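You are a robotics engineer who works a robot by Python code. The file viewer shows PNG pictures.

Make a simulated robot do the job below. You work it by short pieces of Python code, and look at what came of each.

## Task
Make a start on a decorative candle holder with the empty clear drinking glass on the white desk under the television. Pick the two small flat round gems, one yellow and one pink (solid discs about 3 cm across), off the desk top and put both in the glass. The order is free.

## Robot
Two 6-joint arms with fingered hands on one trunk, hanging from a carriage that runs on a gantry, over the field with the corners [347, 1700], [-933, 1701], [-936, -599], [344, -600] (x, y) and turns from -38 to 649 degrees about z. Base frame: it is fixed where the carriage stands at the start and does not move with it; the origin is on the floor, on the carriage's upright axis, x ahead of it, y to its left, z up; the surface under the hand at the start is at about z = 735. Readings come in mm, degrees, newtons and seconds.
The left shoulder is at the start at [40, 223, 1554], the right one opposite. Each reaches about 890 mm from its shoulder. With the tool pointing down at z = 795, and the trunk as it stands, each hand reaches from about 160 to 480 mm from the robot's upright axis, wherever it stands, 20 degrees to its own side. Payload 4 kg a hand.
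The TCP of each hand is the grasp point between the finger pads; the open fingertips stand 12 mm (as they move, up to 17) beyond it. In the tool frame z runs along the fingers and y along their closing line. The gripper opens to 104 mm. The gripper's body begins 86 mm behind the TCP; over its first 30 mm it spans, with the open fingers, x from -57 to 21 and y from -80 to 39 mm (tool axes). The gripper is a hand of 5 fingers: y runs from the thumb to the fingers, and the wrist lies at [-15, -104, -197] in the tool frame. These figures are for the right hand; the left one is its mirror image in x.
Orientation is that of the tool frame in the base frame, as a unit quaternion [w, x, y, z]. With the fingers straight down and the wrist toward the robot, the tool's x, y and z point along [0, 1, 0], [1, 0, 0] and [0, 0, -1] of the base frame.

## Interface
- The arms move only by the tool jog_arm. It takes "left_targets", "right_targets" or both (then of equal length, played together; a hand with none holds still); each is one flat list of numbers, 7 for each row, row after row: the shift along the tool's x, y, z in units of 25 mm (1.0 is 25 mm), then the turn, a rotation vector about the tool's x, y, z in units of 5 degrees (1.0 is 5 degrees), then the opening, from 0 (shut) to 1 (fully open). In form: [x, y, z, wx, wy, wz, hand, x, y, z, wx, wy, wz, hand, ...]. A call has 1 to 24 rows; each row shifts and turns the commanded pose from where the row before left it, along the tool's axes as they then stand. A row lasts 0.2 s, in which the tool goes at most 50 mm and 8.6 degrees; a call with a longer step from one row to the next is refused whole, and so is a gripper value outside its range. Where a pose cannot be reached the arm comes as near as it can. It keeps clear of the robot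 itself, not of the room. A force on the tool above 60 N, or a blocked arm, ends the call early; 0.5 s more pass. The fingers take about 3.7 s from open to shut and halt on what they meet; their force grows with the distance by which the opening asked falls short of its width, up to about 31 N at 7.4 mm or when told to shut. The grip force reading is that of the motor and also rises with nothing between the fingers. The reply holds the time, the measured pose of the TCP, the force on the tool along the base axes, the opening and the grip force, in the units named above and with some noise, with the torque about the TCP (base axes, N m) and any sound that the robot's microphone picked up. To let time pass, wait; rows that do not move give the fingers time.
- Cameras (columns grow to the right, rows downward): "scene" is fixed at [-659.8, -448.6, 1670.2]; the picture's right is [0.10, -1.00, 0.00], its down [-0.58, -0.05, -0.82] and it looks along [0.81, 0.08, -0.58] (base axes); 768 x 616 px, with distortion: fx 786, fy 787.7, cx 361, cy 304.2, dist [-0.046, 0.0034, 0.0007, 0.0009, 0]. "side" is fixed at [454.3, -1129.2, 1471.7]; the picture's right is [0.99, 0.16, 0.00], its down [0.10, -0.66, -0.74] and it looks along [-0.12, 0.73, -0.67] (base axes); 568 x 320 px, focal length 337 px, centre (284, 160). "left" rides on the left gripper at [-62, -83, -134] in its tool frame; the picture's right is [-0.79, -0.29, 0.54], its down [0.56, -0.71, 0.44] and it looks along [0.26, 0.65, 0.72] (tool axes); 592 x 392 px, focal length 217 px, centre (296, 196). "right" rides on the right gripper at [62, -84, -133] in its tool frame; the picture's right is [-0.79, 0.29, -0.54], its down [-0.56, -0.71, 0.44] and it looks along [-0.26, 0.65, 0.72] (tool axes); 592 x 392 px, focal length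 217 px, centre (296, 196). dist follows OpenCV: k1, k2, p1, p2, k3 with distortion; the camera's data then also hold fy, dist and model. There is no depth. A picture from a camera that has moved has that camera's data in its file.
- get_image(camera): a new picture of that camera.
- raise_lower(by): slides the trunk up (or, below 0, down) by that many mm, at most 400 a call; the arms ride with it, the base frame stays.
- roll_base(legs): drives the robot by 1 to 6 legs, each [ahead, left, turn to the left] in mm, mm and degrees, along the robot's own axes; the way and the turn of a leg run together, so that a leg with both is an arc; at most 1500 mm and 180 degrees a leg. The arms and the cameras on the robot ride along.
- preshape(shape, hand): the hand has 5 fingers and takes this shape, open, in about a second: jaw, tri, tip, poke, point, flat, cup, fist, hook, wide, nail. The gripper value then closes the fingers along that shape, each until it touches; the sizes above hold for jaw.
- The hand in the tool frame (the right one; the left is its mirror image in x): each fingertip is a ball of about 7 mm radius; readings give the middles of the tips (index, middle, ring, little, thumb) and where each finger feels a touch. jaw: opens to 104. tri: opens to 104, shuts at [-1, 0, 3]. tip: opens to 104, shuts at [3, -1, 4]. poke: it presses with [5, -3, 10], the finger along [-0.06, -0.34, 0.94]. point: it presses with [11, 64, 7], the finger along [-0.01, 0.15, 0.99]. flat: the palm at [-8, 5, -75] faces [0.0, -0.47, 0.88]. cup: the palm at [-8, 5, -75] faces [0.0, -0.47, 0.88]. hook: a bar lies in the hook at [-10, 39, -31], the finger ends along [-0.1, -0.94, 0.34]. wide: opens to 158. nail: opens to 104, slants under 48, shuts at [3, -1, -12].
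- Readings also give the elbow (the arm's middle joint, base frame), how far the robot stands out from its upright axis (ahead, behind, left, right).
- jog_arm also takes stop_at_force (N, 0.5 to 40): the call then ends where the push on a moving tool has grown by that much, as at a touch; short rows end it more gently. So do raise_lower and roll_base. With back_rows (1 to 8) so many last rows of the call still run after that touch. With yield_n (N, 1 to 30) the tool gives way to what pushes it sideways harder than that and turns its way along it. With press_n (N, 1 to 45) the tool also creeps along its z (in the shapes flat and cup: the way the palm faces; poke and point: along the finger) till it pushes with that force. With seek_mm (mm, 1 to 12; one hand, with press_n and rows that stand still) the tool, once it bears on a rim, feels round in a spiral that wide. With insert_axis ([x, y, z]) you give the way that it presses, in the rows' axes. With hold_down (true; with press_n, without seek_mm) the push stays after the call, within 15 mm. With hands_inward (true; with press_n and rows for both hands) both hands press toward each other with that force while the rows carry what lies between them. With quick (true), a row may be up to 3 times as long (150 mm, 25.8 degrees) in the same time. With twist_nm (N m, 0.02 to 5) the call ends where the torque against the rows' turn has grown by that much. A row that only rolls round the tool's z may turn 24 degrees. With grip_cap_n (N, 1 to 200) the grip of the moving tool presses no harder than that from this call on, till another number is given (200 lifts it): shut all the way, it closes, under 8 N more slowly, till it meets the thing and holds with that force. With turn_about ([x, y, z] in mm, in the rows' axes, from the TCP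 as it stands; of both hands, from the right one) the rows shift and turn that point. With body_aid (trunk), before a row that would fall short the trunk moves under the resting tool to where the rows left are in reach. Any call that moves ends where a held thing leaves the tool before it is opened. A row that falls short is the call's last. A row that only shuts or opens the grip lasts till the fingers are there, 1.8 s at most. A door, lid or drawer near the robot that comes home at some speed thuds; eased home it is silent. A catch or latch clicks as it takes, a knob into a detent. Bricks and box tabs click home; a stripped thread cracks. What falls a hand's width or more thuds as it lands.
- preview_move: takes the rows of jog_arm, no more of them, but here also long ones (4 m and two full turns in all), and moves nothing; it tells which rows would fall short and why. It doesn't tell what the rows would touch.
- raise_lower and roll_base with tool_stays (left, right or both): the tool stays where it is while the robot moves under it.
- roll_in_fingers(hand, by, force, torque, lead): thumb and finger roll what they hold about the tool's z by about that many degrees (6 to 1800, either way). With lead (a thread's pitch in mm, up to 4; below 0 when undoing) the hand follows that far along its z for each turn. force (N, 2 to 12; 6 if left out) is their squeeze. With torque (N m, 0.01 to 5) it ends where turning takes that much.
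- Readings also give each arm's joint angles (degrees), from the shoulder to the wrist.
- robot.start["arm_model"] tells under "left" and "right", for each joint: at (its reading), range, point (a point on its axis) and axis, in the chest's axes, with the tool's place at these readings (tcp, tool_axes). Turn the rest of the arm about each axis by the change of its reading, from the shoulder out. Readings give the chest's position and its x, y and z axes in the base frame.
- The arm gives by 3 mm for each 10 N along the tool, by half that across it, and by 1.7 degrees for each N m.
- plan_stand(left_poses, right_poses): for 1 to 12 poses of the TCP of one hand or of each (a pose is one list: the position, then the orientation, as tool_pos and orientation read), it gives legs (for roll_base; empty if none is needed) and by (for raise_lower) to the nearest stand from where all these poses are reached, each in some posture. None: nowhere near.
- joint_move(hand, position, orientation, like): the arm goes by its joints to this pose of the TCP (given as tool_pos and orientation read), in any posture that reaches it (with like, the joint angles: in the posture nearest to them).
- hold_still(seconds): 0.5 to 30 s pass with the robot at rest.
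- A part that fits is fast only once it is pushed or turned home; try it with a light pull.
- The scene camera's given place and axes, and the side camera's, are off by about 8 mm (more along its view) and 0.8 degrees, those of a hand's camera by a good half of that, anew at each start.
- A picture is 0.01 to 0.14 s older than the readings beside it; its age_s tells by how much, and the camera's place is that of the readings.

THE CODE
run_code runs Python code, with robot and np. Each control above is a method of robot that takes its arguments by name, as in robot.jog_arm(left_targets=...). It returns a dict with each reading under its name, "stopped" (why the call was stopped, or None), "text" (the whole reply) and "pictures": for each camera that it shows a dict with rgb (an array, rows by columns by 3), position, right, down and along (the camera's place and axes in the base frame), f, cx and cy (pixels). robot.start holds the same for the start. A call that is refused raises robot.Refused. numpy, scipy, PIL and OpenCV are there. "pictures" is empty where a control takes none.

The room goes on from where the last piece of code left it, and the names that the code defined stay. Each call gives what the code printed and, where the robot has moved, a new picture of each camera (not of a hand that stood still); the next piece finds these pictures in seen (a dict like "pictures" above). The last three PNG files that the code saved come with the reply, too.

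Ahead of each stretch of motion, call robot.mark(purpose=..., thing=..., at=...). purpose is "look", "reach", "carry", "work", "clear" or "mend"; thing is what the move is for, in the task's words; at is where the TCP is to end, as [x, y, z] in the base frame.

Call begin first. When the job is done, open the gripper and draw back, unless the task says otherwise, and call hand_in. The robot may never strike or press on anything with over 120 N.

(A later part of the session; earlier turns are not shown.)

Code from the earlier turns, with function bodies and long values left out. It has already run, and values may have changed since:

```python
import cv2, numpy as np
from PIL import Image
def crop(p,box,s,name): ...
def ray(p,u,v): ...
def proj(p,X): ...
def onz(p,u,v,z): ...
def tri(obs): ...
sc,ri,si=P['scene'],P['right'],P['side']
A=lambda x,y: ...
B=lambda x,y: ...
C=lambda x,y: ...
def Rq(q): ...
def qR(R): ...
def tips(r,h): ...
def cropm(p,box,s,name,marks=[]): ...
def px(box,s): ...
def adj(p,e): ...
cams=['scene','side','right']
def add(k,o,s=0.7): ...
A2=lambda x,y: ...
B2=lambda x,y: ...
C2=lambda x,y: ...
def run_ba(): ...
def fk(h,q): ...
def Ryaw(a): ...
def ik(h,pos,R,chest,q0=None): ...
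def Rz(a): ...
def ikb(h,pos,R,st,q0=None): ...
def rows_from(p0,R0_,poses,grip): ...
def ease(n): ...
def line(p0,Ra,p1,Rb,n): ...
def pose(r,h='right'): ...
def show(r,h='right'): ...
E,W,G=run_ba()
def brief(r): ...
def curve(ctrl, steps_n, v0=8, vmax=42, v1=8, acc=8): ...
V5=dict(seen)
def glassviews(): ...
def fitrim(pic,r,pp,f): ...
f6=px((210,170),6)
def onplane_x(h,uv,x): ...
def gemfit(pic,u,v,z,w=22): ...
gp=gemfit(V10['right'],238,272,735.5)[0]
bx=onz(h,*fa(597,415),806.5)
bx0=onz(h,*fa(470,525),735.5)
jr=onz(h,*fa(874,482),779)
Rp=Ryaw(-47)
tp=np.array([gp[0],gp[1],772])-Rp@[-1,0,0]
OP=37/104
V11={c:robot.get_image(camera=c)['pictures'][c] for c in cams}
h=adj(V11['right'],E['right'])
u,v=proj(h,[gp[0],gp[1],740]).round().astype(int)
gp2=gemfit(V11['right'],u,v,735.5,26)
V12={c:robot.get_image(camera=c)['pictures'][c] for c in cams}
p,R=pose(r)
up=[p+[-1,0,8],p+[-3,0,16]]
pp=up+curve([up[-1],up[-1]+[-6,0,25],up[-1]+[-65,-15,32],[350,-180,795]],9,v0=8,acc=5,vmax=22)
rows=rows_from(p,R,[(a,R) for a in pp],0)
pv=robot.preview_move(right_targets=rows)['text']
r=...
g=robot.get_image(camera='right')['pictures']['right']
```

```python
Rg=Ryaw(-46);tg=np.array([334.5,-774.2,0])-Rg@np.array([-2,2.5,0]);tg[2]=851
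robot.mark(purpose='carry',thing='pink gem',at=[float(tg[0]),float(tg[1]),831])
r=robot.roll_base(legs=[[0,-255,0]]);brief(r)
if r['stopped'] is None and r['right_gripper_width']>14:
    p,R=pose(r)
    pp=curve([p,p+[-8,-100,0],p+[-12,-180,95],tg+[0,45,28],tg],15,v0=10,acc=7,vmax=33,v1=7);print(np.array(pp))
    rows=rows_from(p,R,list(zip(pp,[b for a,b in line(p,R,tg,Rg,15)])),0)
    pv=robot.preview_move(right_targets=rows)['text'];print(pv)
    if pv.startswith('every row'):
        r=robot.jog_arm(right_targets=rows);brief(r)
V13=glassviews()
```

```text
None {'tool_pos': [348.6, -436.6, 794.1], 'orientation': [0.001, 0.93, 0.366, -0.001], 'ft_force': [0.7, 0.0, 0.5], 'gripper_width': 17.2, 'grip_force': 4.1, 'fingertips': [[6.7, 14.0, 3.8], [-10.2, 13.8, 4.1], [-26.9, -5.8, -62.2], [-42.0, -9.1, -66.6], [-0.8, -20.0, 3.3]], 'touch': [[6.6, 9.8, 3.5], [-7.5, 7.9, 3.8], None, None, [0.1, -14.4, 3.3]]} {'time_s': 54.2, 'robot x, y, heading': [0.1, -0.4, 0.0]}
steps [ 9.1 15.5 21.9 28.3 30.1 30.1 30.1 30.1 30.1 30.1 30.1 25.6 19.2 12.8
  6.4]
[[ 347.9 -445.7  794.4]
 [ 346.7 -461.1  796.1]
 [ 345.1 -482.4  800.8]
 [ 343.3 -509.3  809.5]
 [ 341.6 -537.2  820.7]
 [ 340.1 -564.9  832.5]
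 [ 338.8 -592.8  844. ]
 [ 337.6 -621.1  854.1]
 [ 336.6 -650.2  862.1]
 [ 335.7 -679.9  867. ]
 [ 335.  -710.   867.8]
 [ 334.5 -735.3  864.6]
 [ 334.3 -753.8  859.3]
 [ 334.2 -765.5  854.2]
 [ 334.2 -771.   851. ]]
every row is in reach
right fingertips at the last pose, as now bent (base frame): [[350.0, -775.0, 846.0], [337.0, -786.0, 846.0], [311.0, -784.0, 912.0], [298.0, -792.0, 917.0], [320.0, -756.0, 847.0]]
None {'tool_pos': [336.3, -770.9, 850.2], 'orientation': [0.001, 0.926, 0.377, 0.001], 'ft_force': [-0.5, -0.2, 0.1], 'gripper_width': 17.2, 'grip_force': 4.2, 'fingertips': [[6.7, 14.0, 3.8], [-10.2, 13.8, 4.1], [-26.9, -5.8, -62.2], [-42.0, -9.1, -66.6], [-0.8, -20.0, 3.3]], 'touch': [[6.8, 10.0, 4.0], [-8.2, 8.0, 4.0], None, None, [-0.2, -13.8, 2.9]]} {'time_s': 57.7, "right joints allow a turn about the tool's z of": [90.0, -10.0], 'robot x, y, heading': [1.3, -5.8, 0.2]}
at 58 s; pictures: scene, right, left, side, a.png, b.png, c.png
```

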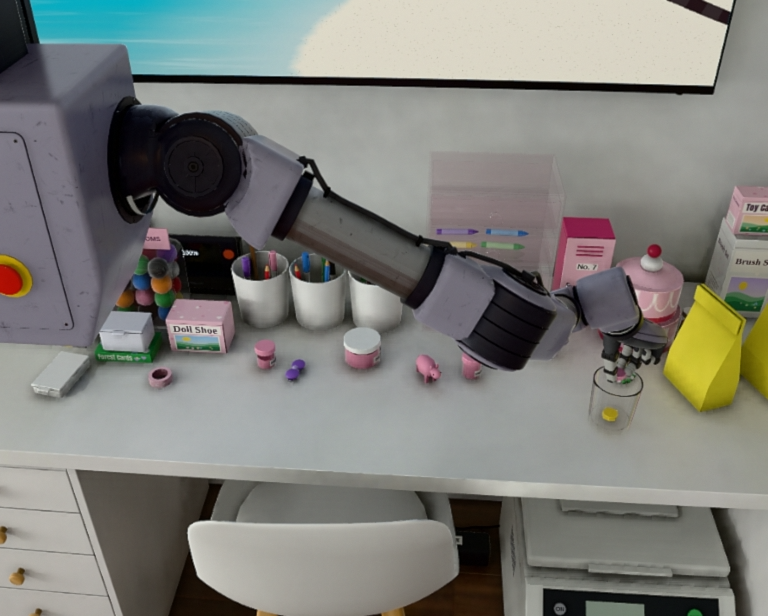

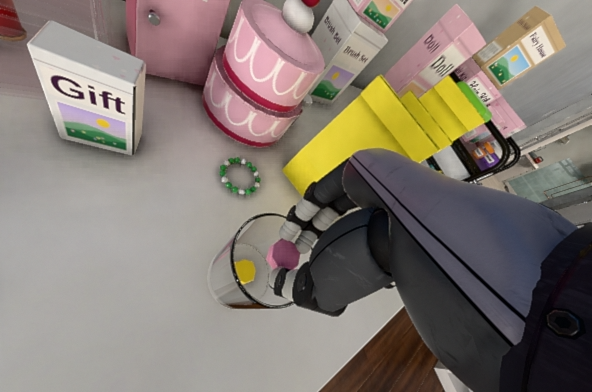

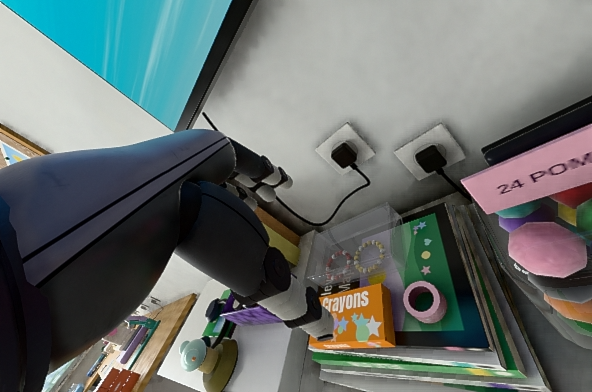

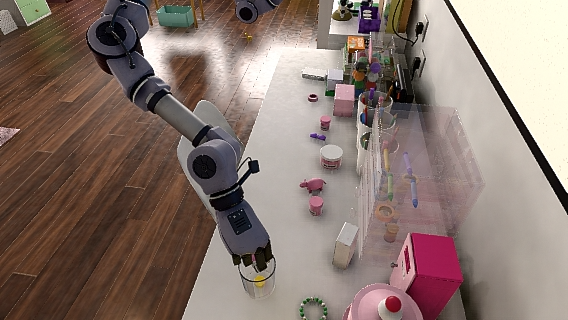

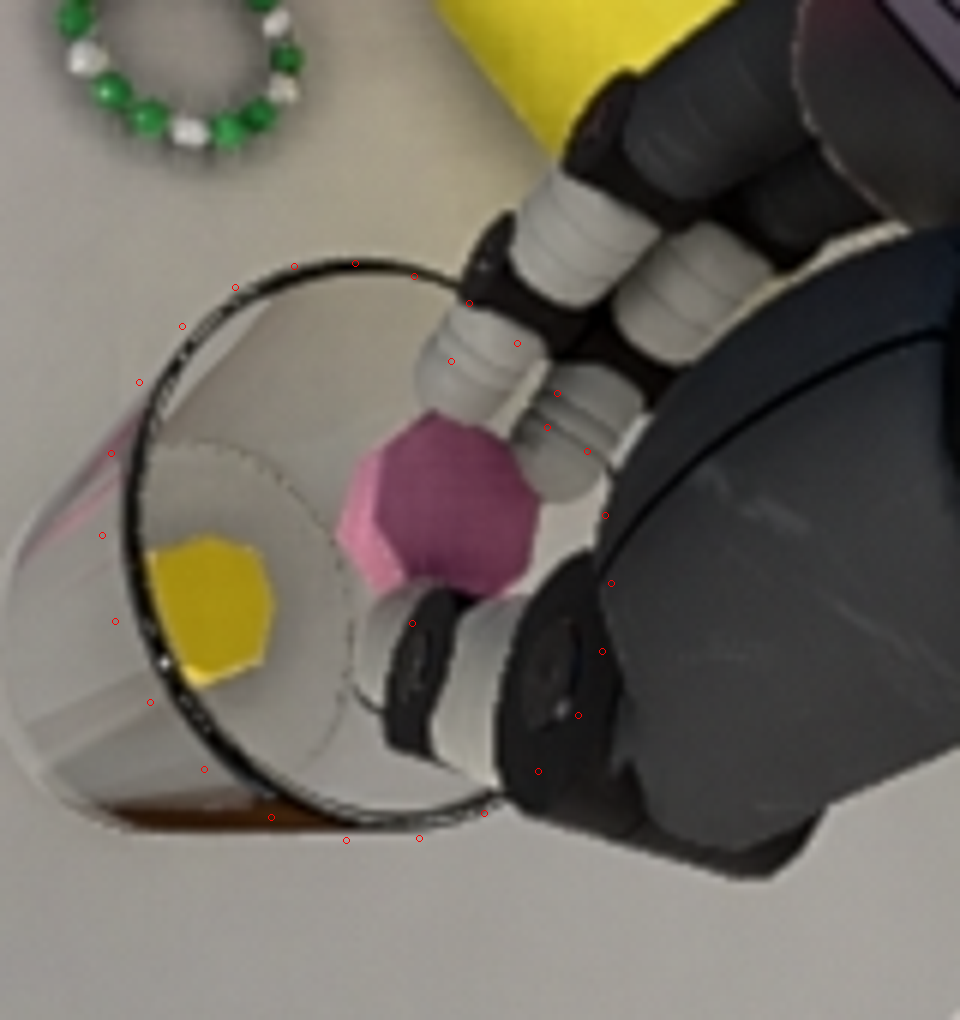

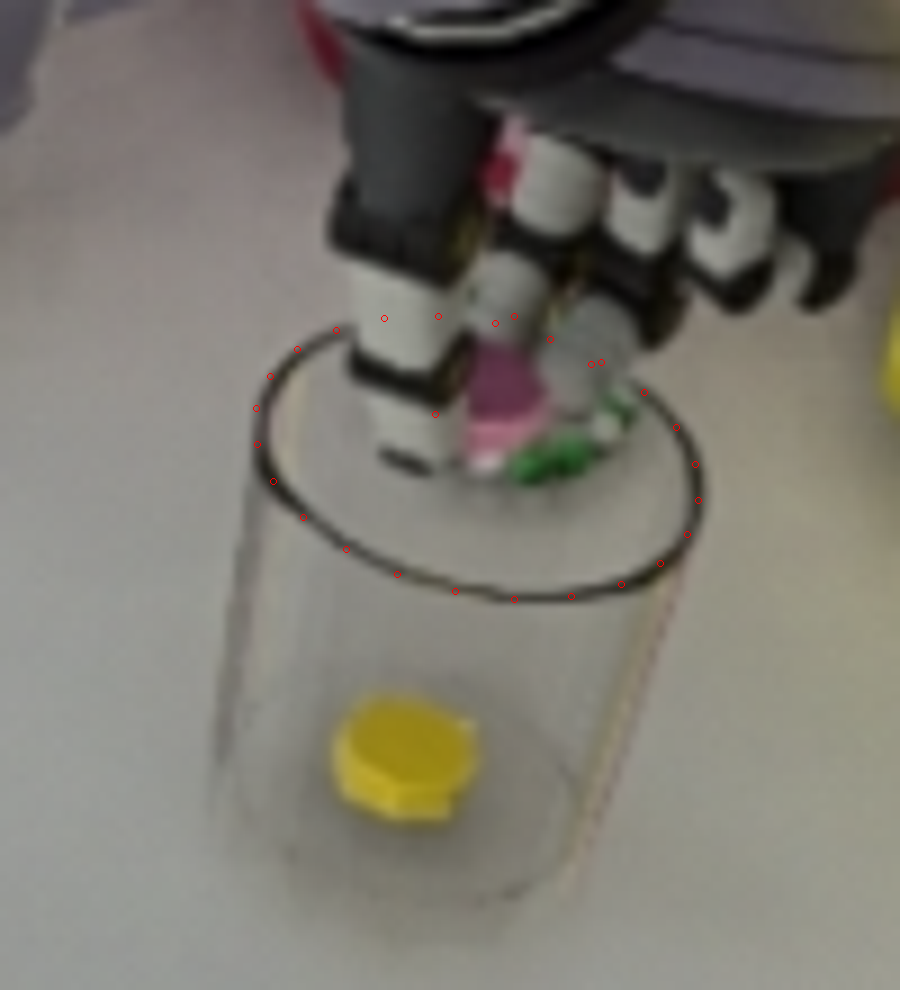

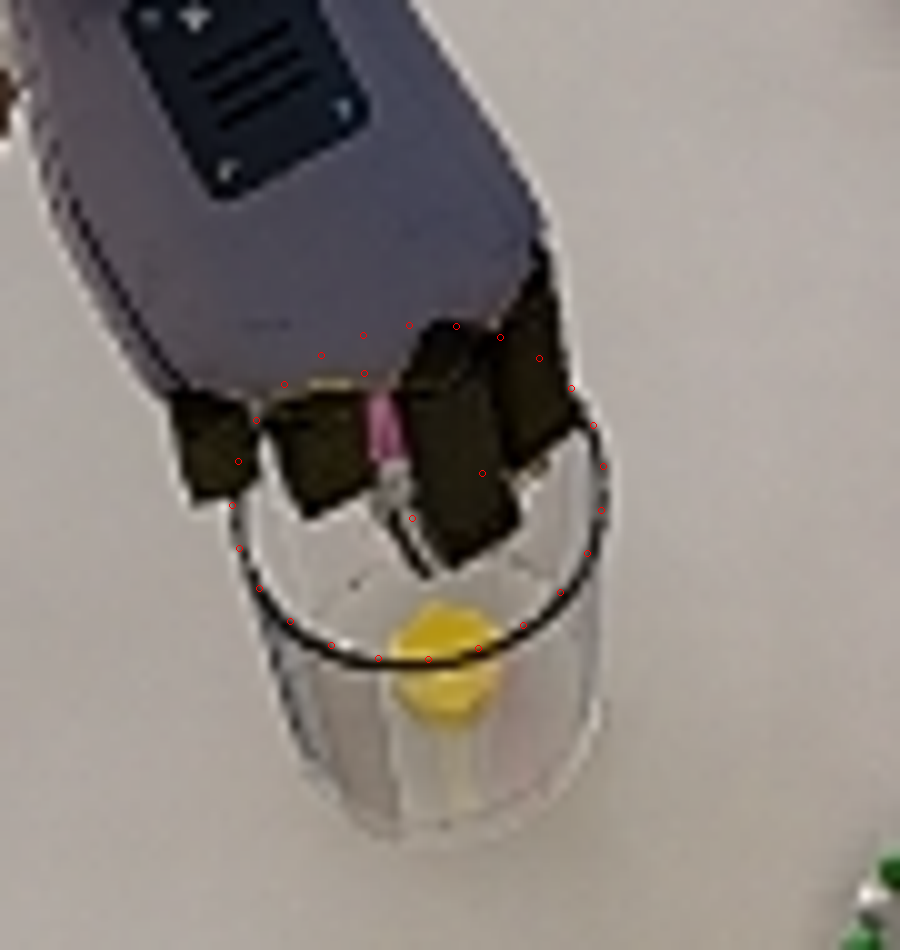

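```python
rimc3=fitrim(V13['right'],r,[(355,265),(445,283),(250,297),(175,375),(137,470),(135,560),(165,662),(230,765),(330,817),(400,823),(480,803),(608,472)],f6)
p,R=pose(r);c=R.T@(rimc3-p);d=c-np.array([-2,3.5,6.5]);print(d)
if np.linalg.norm(d[:2])<6 and 15<d[2]<25:
    rows=[]
    for a,b in[(.6,.38),(.4,.4),(0,.22)]: rows+=[a*d[0]/25,a*d[1]/25,b*d[2]/25,0,0,0,0]
    r=robot.jog_arm(right_targets=[float(x) for x in rows],stop_at_force=2.5);brief(r)
    if r['stopped'] is None:
        robot.mark(purpose='clear',thing='pink gem',at=[310,-660,940])
        r=robot.jog_arm(right_targets=[0,0,0,0,0,0,27/104]*2);brief(r)
V14=glassviews()
```

```text
rim [ 334.8 -775.   823.8] tool [-4.   1.9 26.4] [ 0.1  0.3 -0.4 -0.5  0.   0.1  0.   1.   0.2 -0.4 -0.8  0.3]
[-2.  -1.6 19.9]
None {'tool_pos': [332.7, -770.6, 830.0], 'orientation': [0.001, 0.926, 0.377, 0.001], 'ft_force': [-0.7, 0.5, -0.5], 'gripper_width': 17.2, 'grip_force': 4.5, 'fingertips': [[6.7, 14.0, 3.8], [-10.2, 13.8, 4.1], [-26.9, -5.8, -62.2], [-42.0, -9.1, -66.6], [-0.8, -20.0, 3.3]], 'touch': [[6.7, 9.7, 4.3], [-8.0, 8.3, 3.6], None, None, [0.2, -14.1, 3.4]]} {'time_s': 59.0, "right joints allow a turn about the tool's z of": [90.0, -10.0], 'robot x, y, heading': [1.3, -5.8, 0.2]}
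None {'tool_pos': [333.2, -769.6, 831.2], 'orientation': [0.002, 0.926, 0.377, 0.0], 'ft_force': [0.7, -0.6, -0.1], 'mean force': [0.15, -0.01, 0.01], 'gripper_width': 27.8, 'grip_force': 0.1, 'fingertips': [[6.7, 20.4, 4.0], [-9.9, 20.0, 3.1], [-26.0, -7.2, -60.2], [-41.3, -9.0, -66.1], [0.1, -23.3, 2.8]], 'touch': [None, None, None, None, [-1.2, -31.8, 2.5]]} {'time_s': 60.5, "right joints allow a turn about the tool's z of": [90.0, -10.0], 'robot x, y, heading': [1.3, -5.8, 0.2]}
at 61 s; pictures: scene, right, side, a.png, b.png, c.png
```

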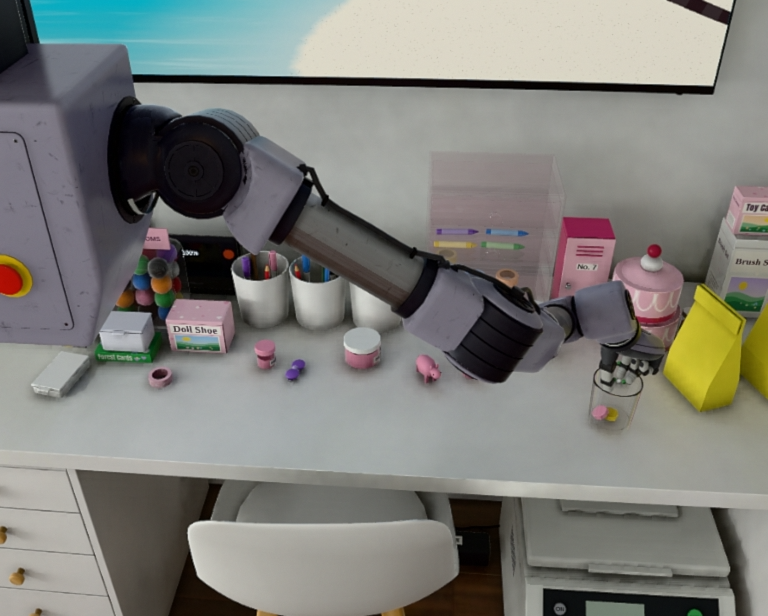

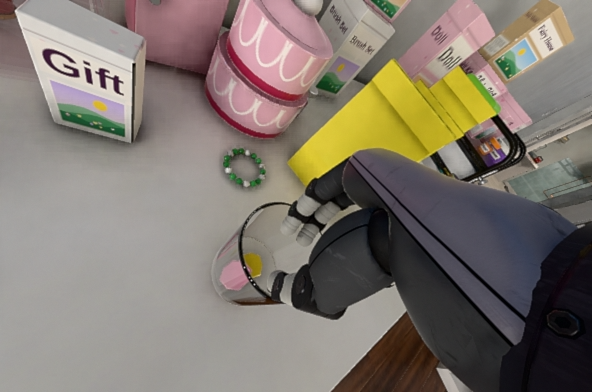

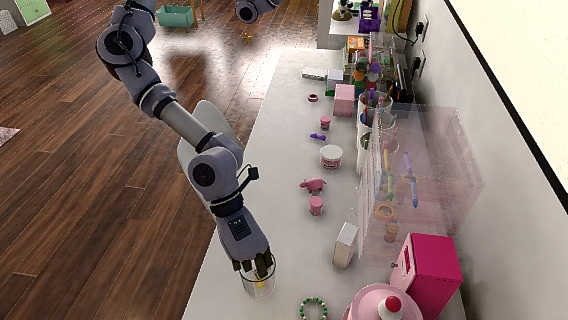

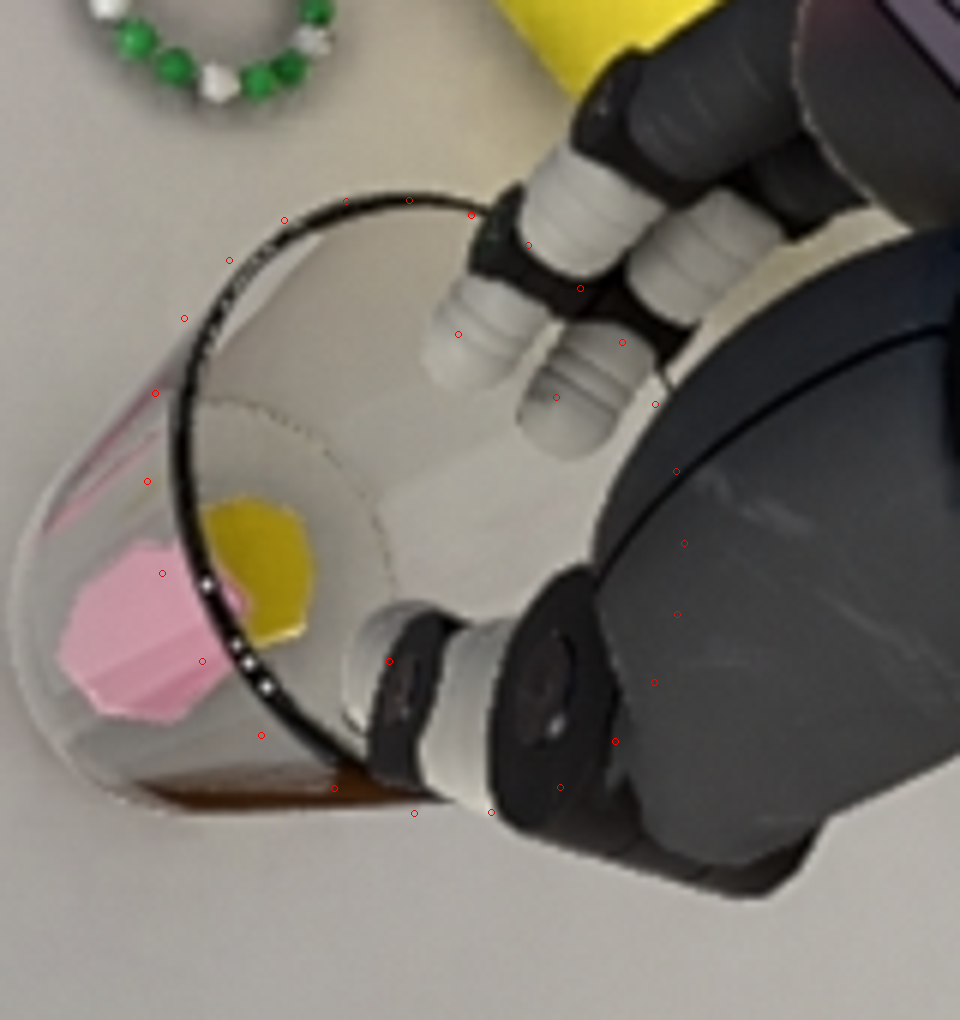

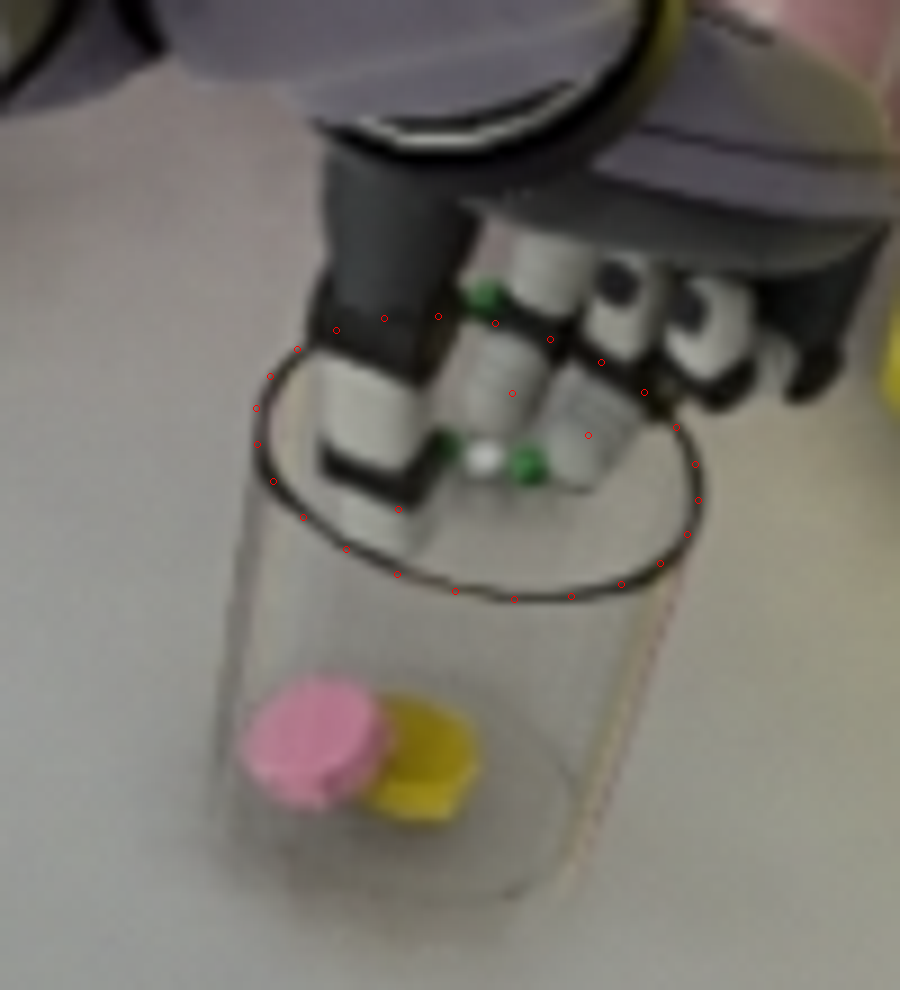

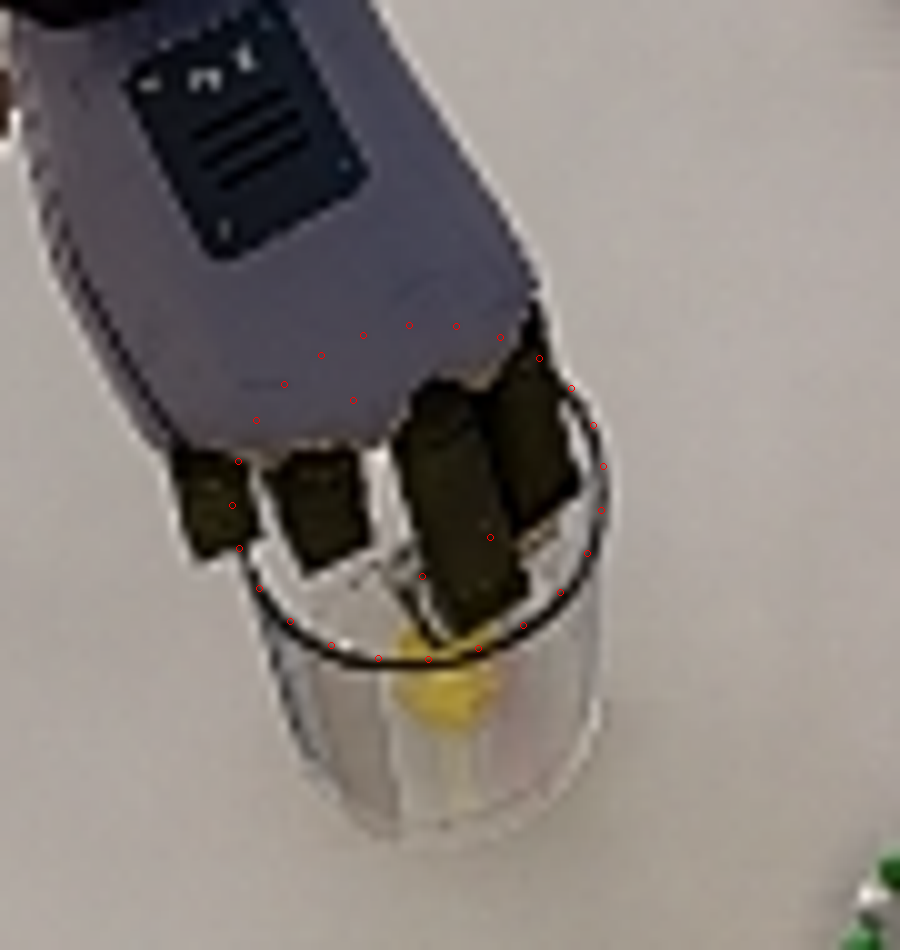

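```python
p,R=pose(r);end=np.array([310,-660,940.])
robot.mark(purpose='clear',thing='pink gem',at=[310,-660,940])
up=[p+R@[0,1.5,-3],p+R@[0,2,-11]]
pp=up+curve([up[-1],up[-1]+[0,0,70],end],8,v0=15,acc=7,vmax=30,v1=9)
gr=[27/104]*3+[.4,.6,.8,1,1,1,1]
rows=rows_from(p,R,[(a,R) for a in pp],gr)
pv=robot.preview_move(right_targets=rows)['text'];print(pv)
if pv.startswith('every row'):
    r=robot.jog_arm(right_targets=rows);brief(r)
V15={c:robot.get_image(camera=c)['pictures'][c] for c in cams}
Image.fromarray(np.vstack([sc['rgb'][220:450],V15['scene']['rgb'][220:450]])).resize((1536,920),Image.BICUBIC).save('a.png')
Image.fromarray(np.hstack([si['rgb'][60:320,215:480],V15['side']['rgb'][60:320,215:480]])).resize((1590,780),Image.BICUBIC).save('b.png')
crop(V15['scene'],(565,330,665,440),8,'c.png')
```

```text
steps [14.  20.5 27.1 28.  28.  21.5 14.9  8.4]
right hand would fall short: row 5, 6, 7, 8, 9, 10 (row 5: the arm can't take that pose from this posture; short by 10.0 mm and 0.0 degrees; the last pose is in reach with the trunk moved by 100.0 mm; with body_aid the robot looks for a place from which the rows are in reach)
right fingertips at the last pose, as now bent (base frame): [[328.0, -670.0, 936.0], [316.0, -682.0, 937.0], [286.0, -674.0, 1000.0], [273.0, -683.0, 1006.0], [293.0, -644.0, 937.0]]
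at 61 s; pictures: scene, side, a.png, b.png, c.png
```

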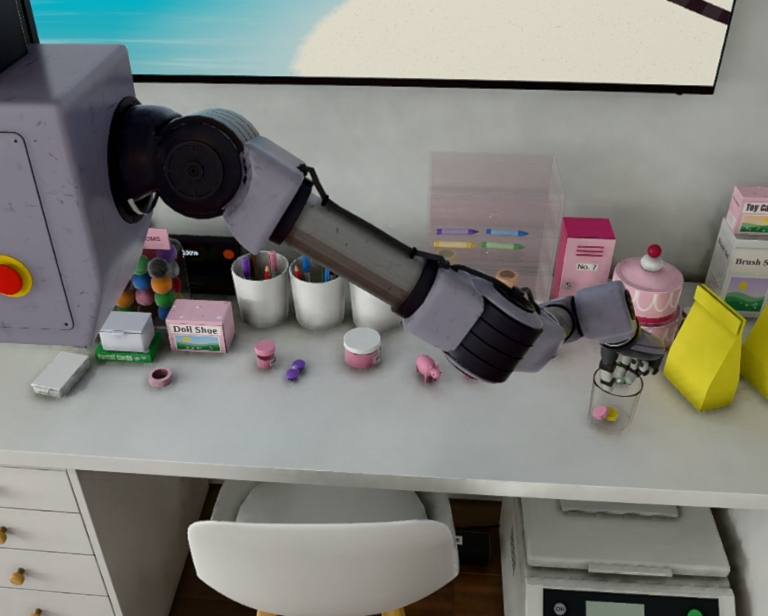

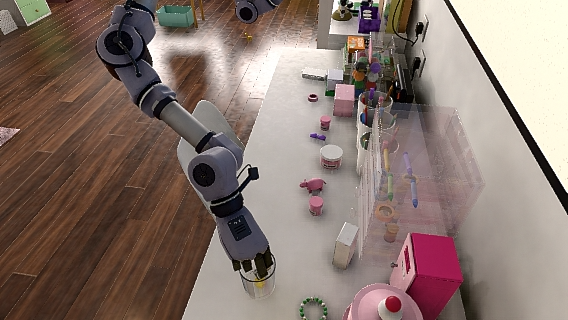

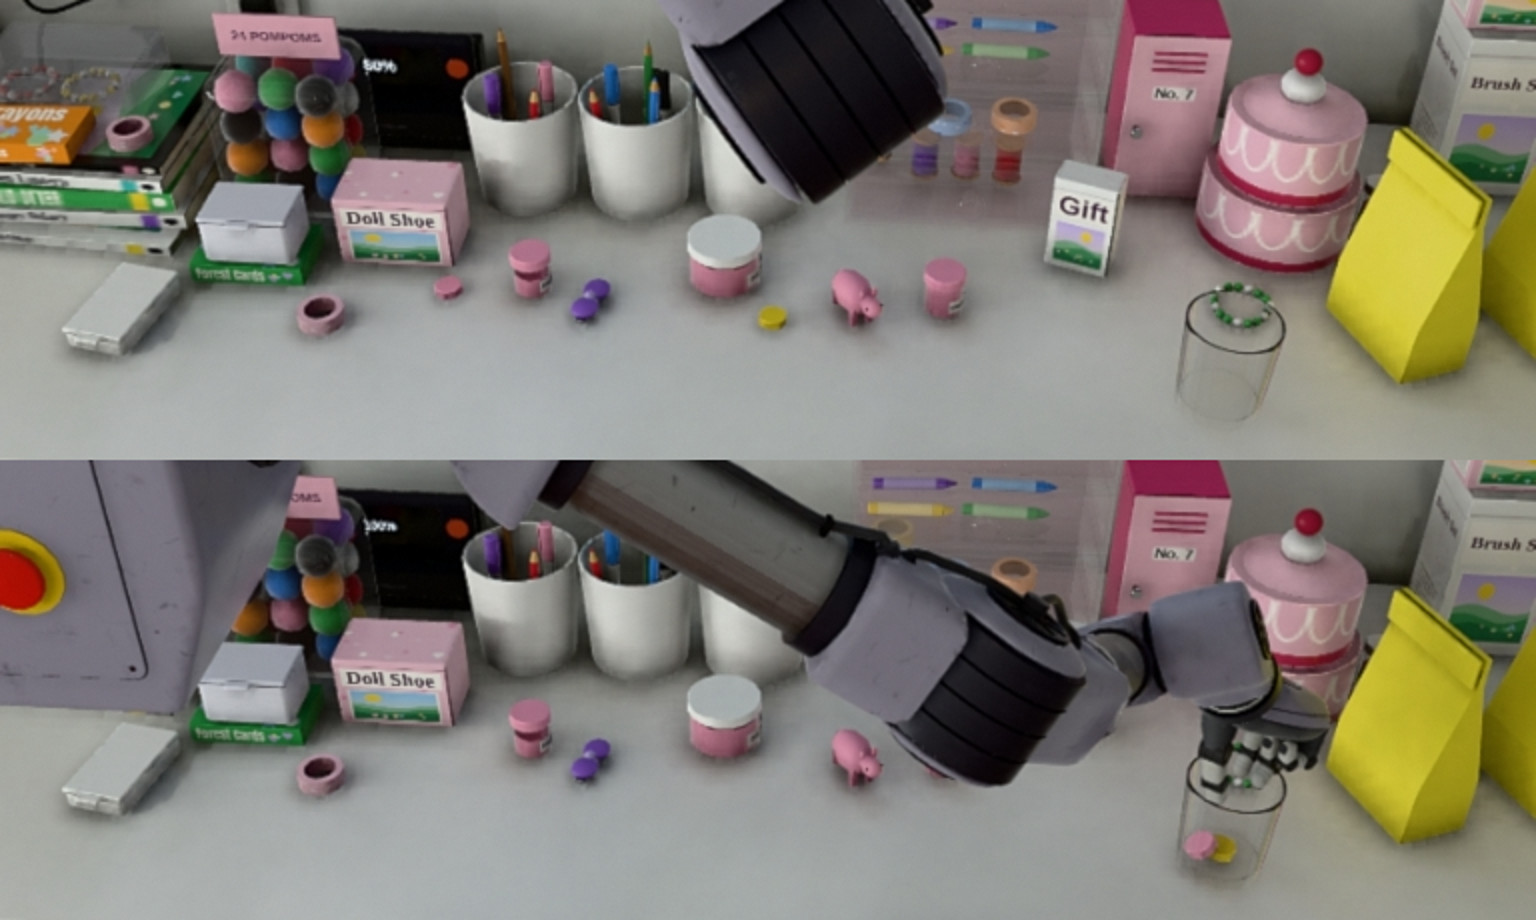

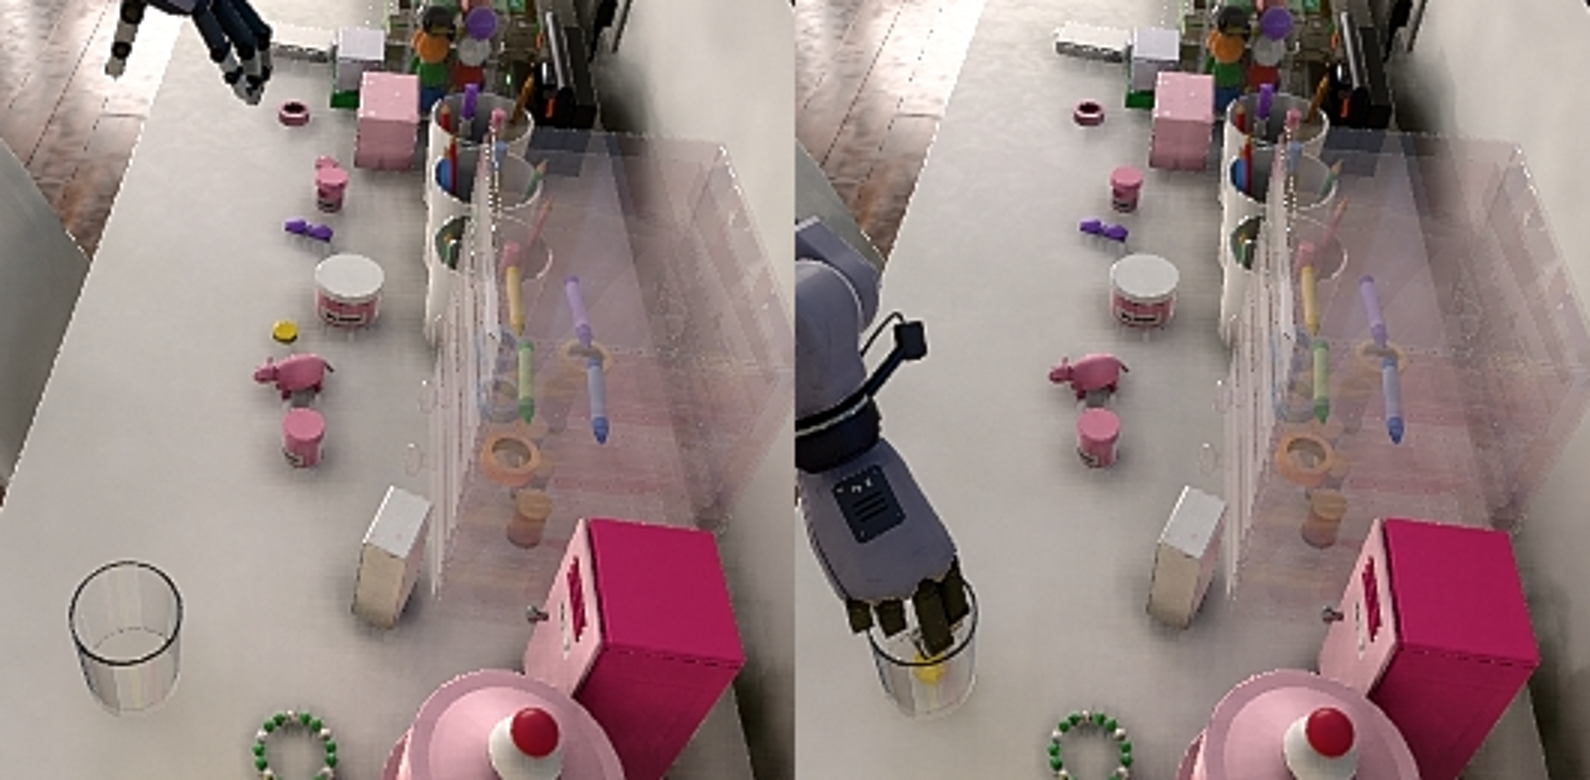

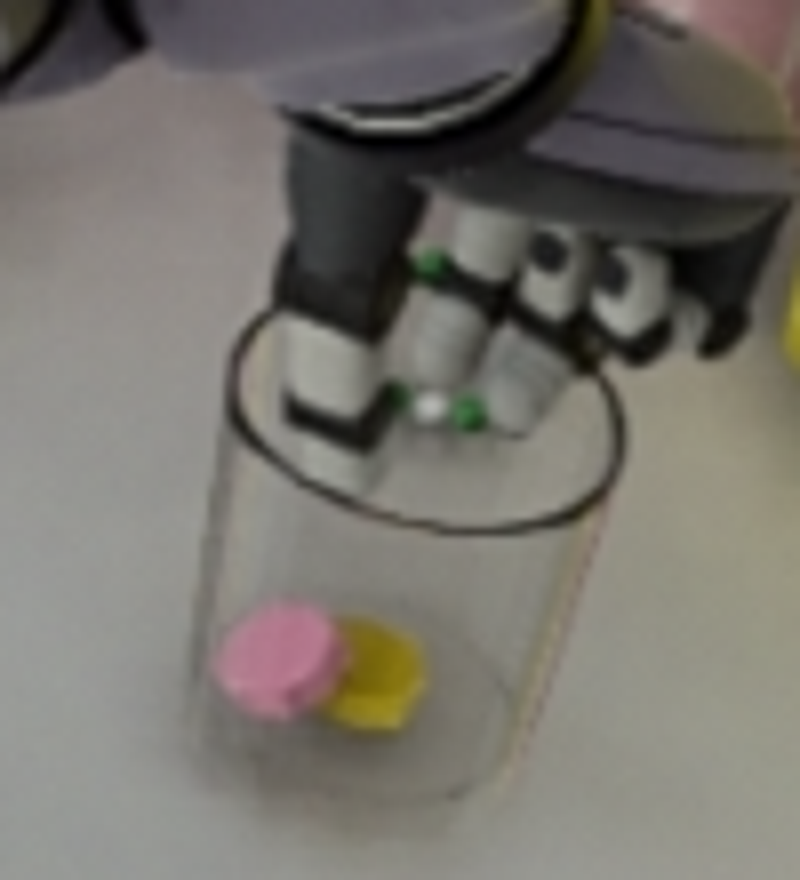

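```python
p,R=pose(r);end=np.array([360,-570,872.])
robot.mark(purpose='clear',thing='pink gem',at=[360,-570,872])
up=[p+R@[0,1.5,-3],p+R@[0,2,-11]]
pp=up+curve([up[-1],up[-1]+[0,0,28],up[-1]+[5,40,30],end],9,v0=12,acc=9,vmax=36,v1=10)
gr=[27/104]*4+[.45,.65,.85,1,1,1,1]
rows=rows_from(p,R,[(a,R) for a in pp],gr)
pv=robot.preview_move(right_targets=rows)['text'];print(pv)
if pv.startswith('every row'):
    r=robot.jog_arm(right_targets=rows);brief(r)
V15={c:robot.get_image(camera=c)['pictures'][c] for c in cams}
Image.fromarray(np.hstack([si['rgb'][60:320,215:480],V15['side']['rgb'][60:320,215:480]])).resize((1590,780),Image.BICUBIC).save('b.png')
crop(V15['scene'],(565,330,665,440),8,'c.png')
```

```text
steps [11.3 19.8 28.3 34.  34.  34.  26.4 17.9  9.4]
every row is in reach
right fingertips at the last pose, as now bent (base frame): [[379.0, -580.0, 868.0], [366.0, -592.0, 869.0], [336.0, -584.0, 932.0], [323.0, -593.0, 938.0], [344.0, -554.0, 869.0]]
None {'tool_pos': [359.9, -570.6, 872.0], 'orientation': [0.0, 0.927, 0.376, 0.0], 'ft_force': [-0.8, -0.1, 0.2], 'gripper_width': 97.5, 'grip_force': 0.0, 'fingertips': [[10.7, 55.1, 3.8], [-10.8, 57.9, 4.2], [-26.2, -7.8, -56.0], [-42.0, -9.9, -61.7], [-0.5, -58.0, 2.8]]} {'time_s': 63.2, "right joints allow a turn about the tool's z of": [80.0, -50.0], 'robot x, y, heading': [1.3, -5.7, 0.2]}
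at 65 s; pictures: scene, right, side, b.png, c.png
```

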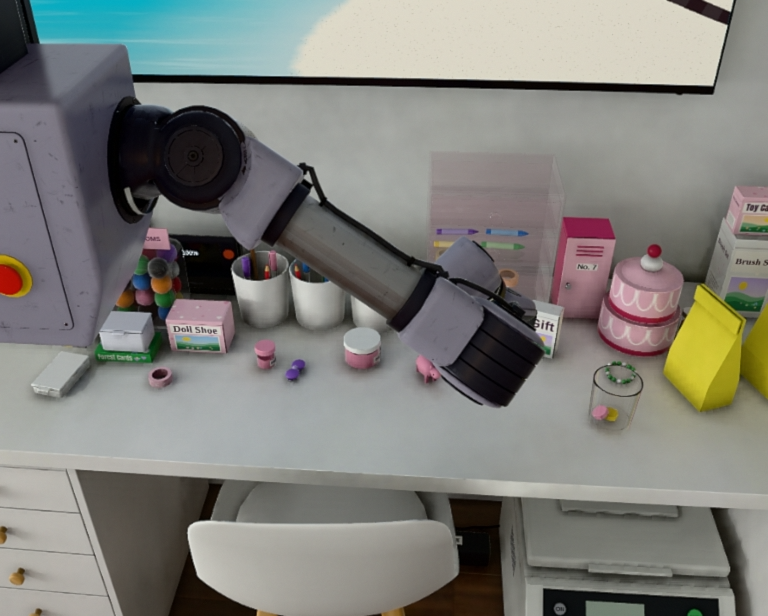

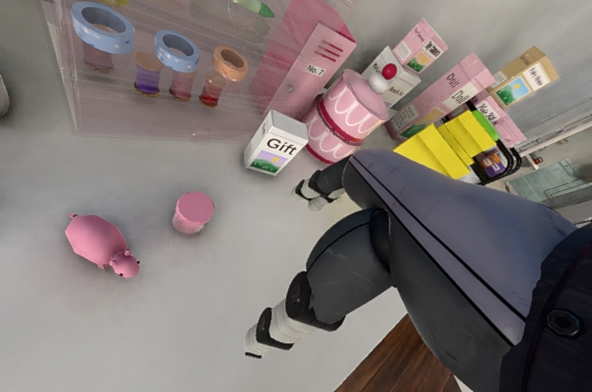

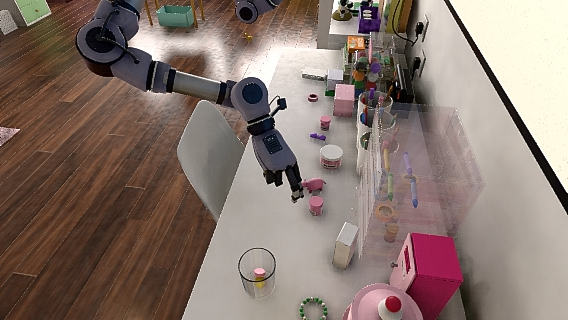

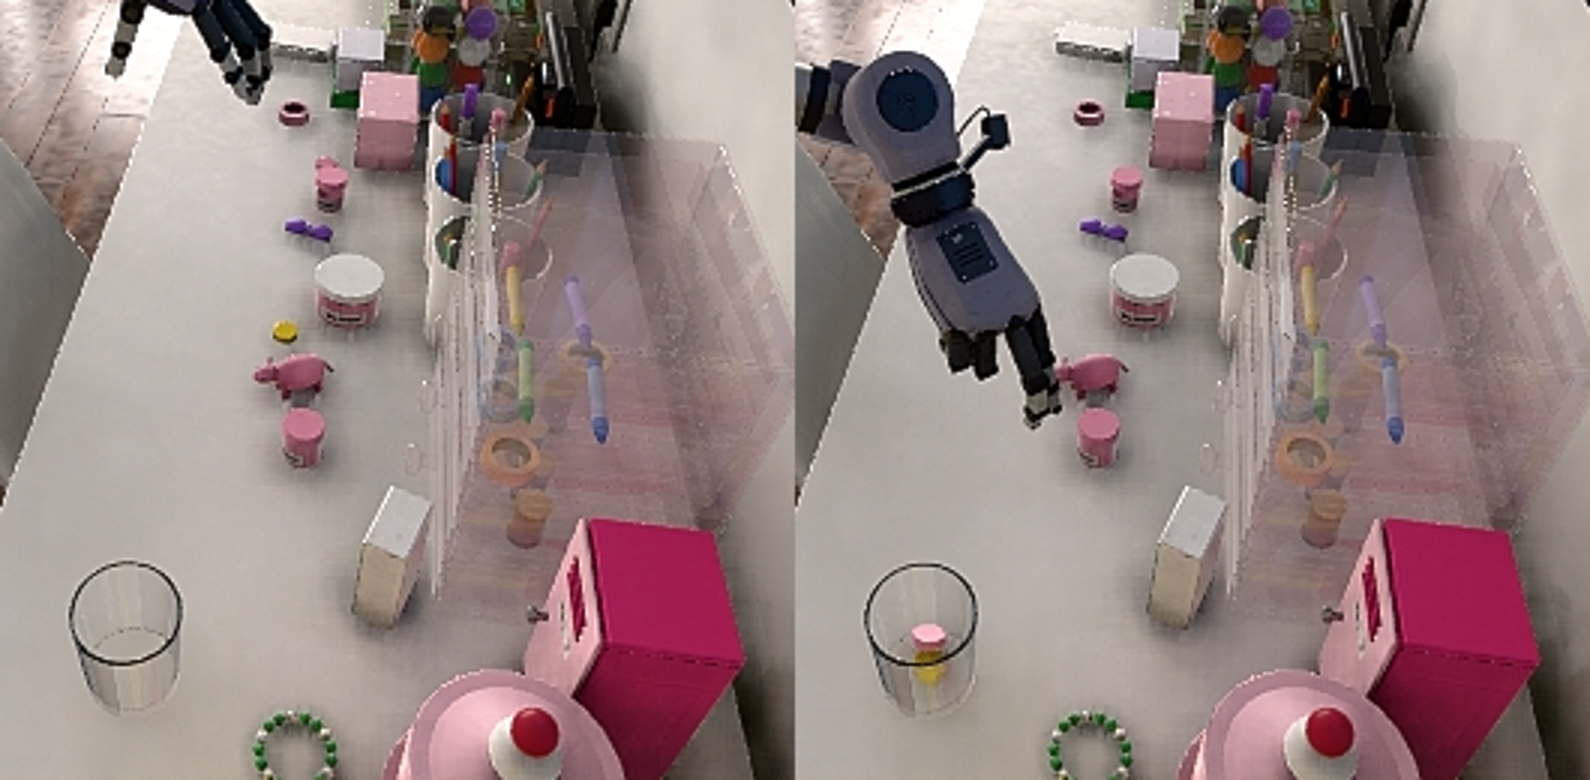

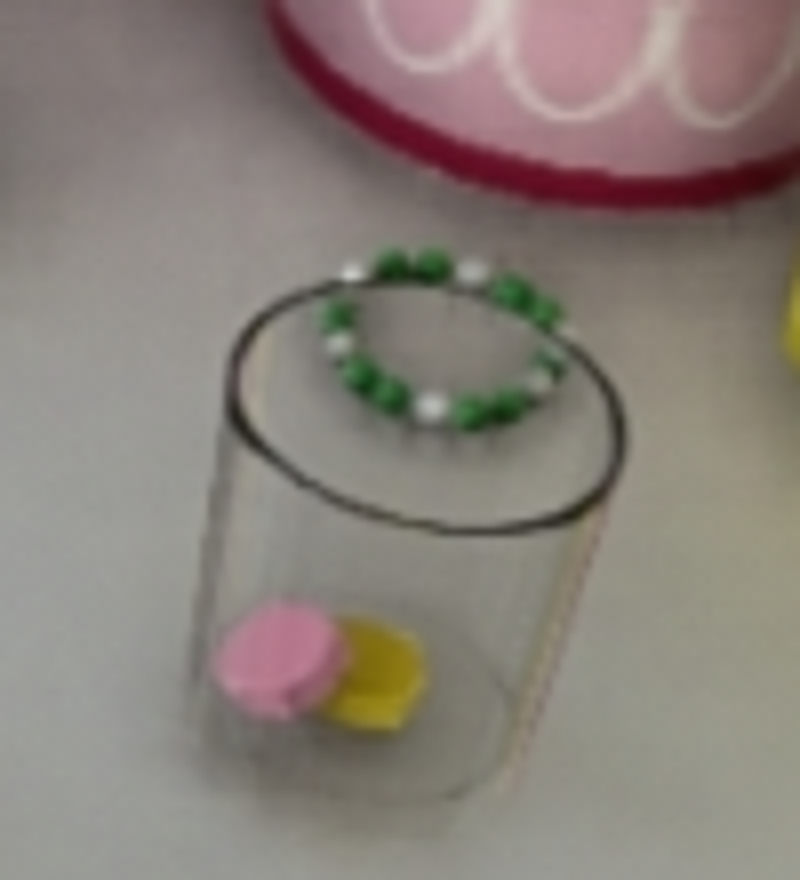

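Request:
hand_in()

```text
Handed in.
```

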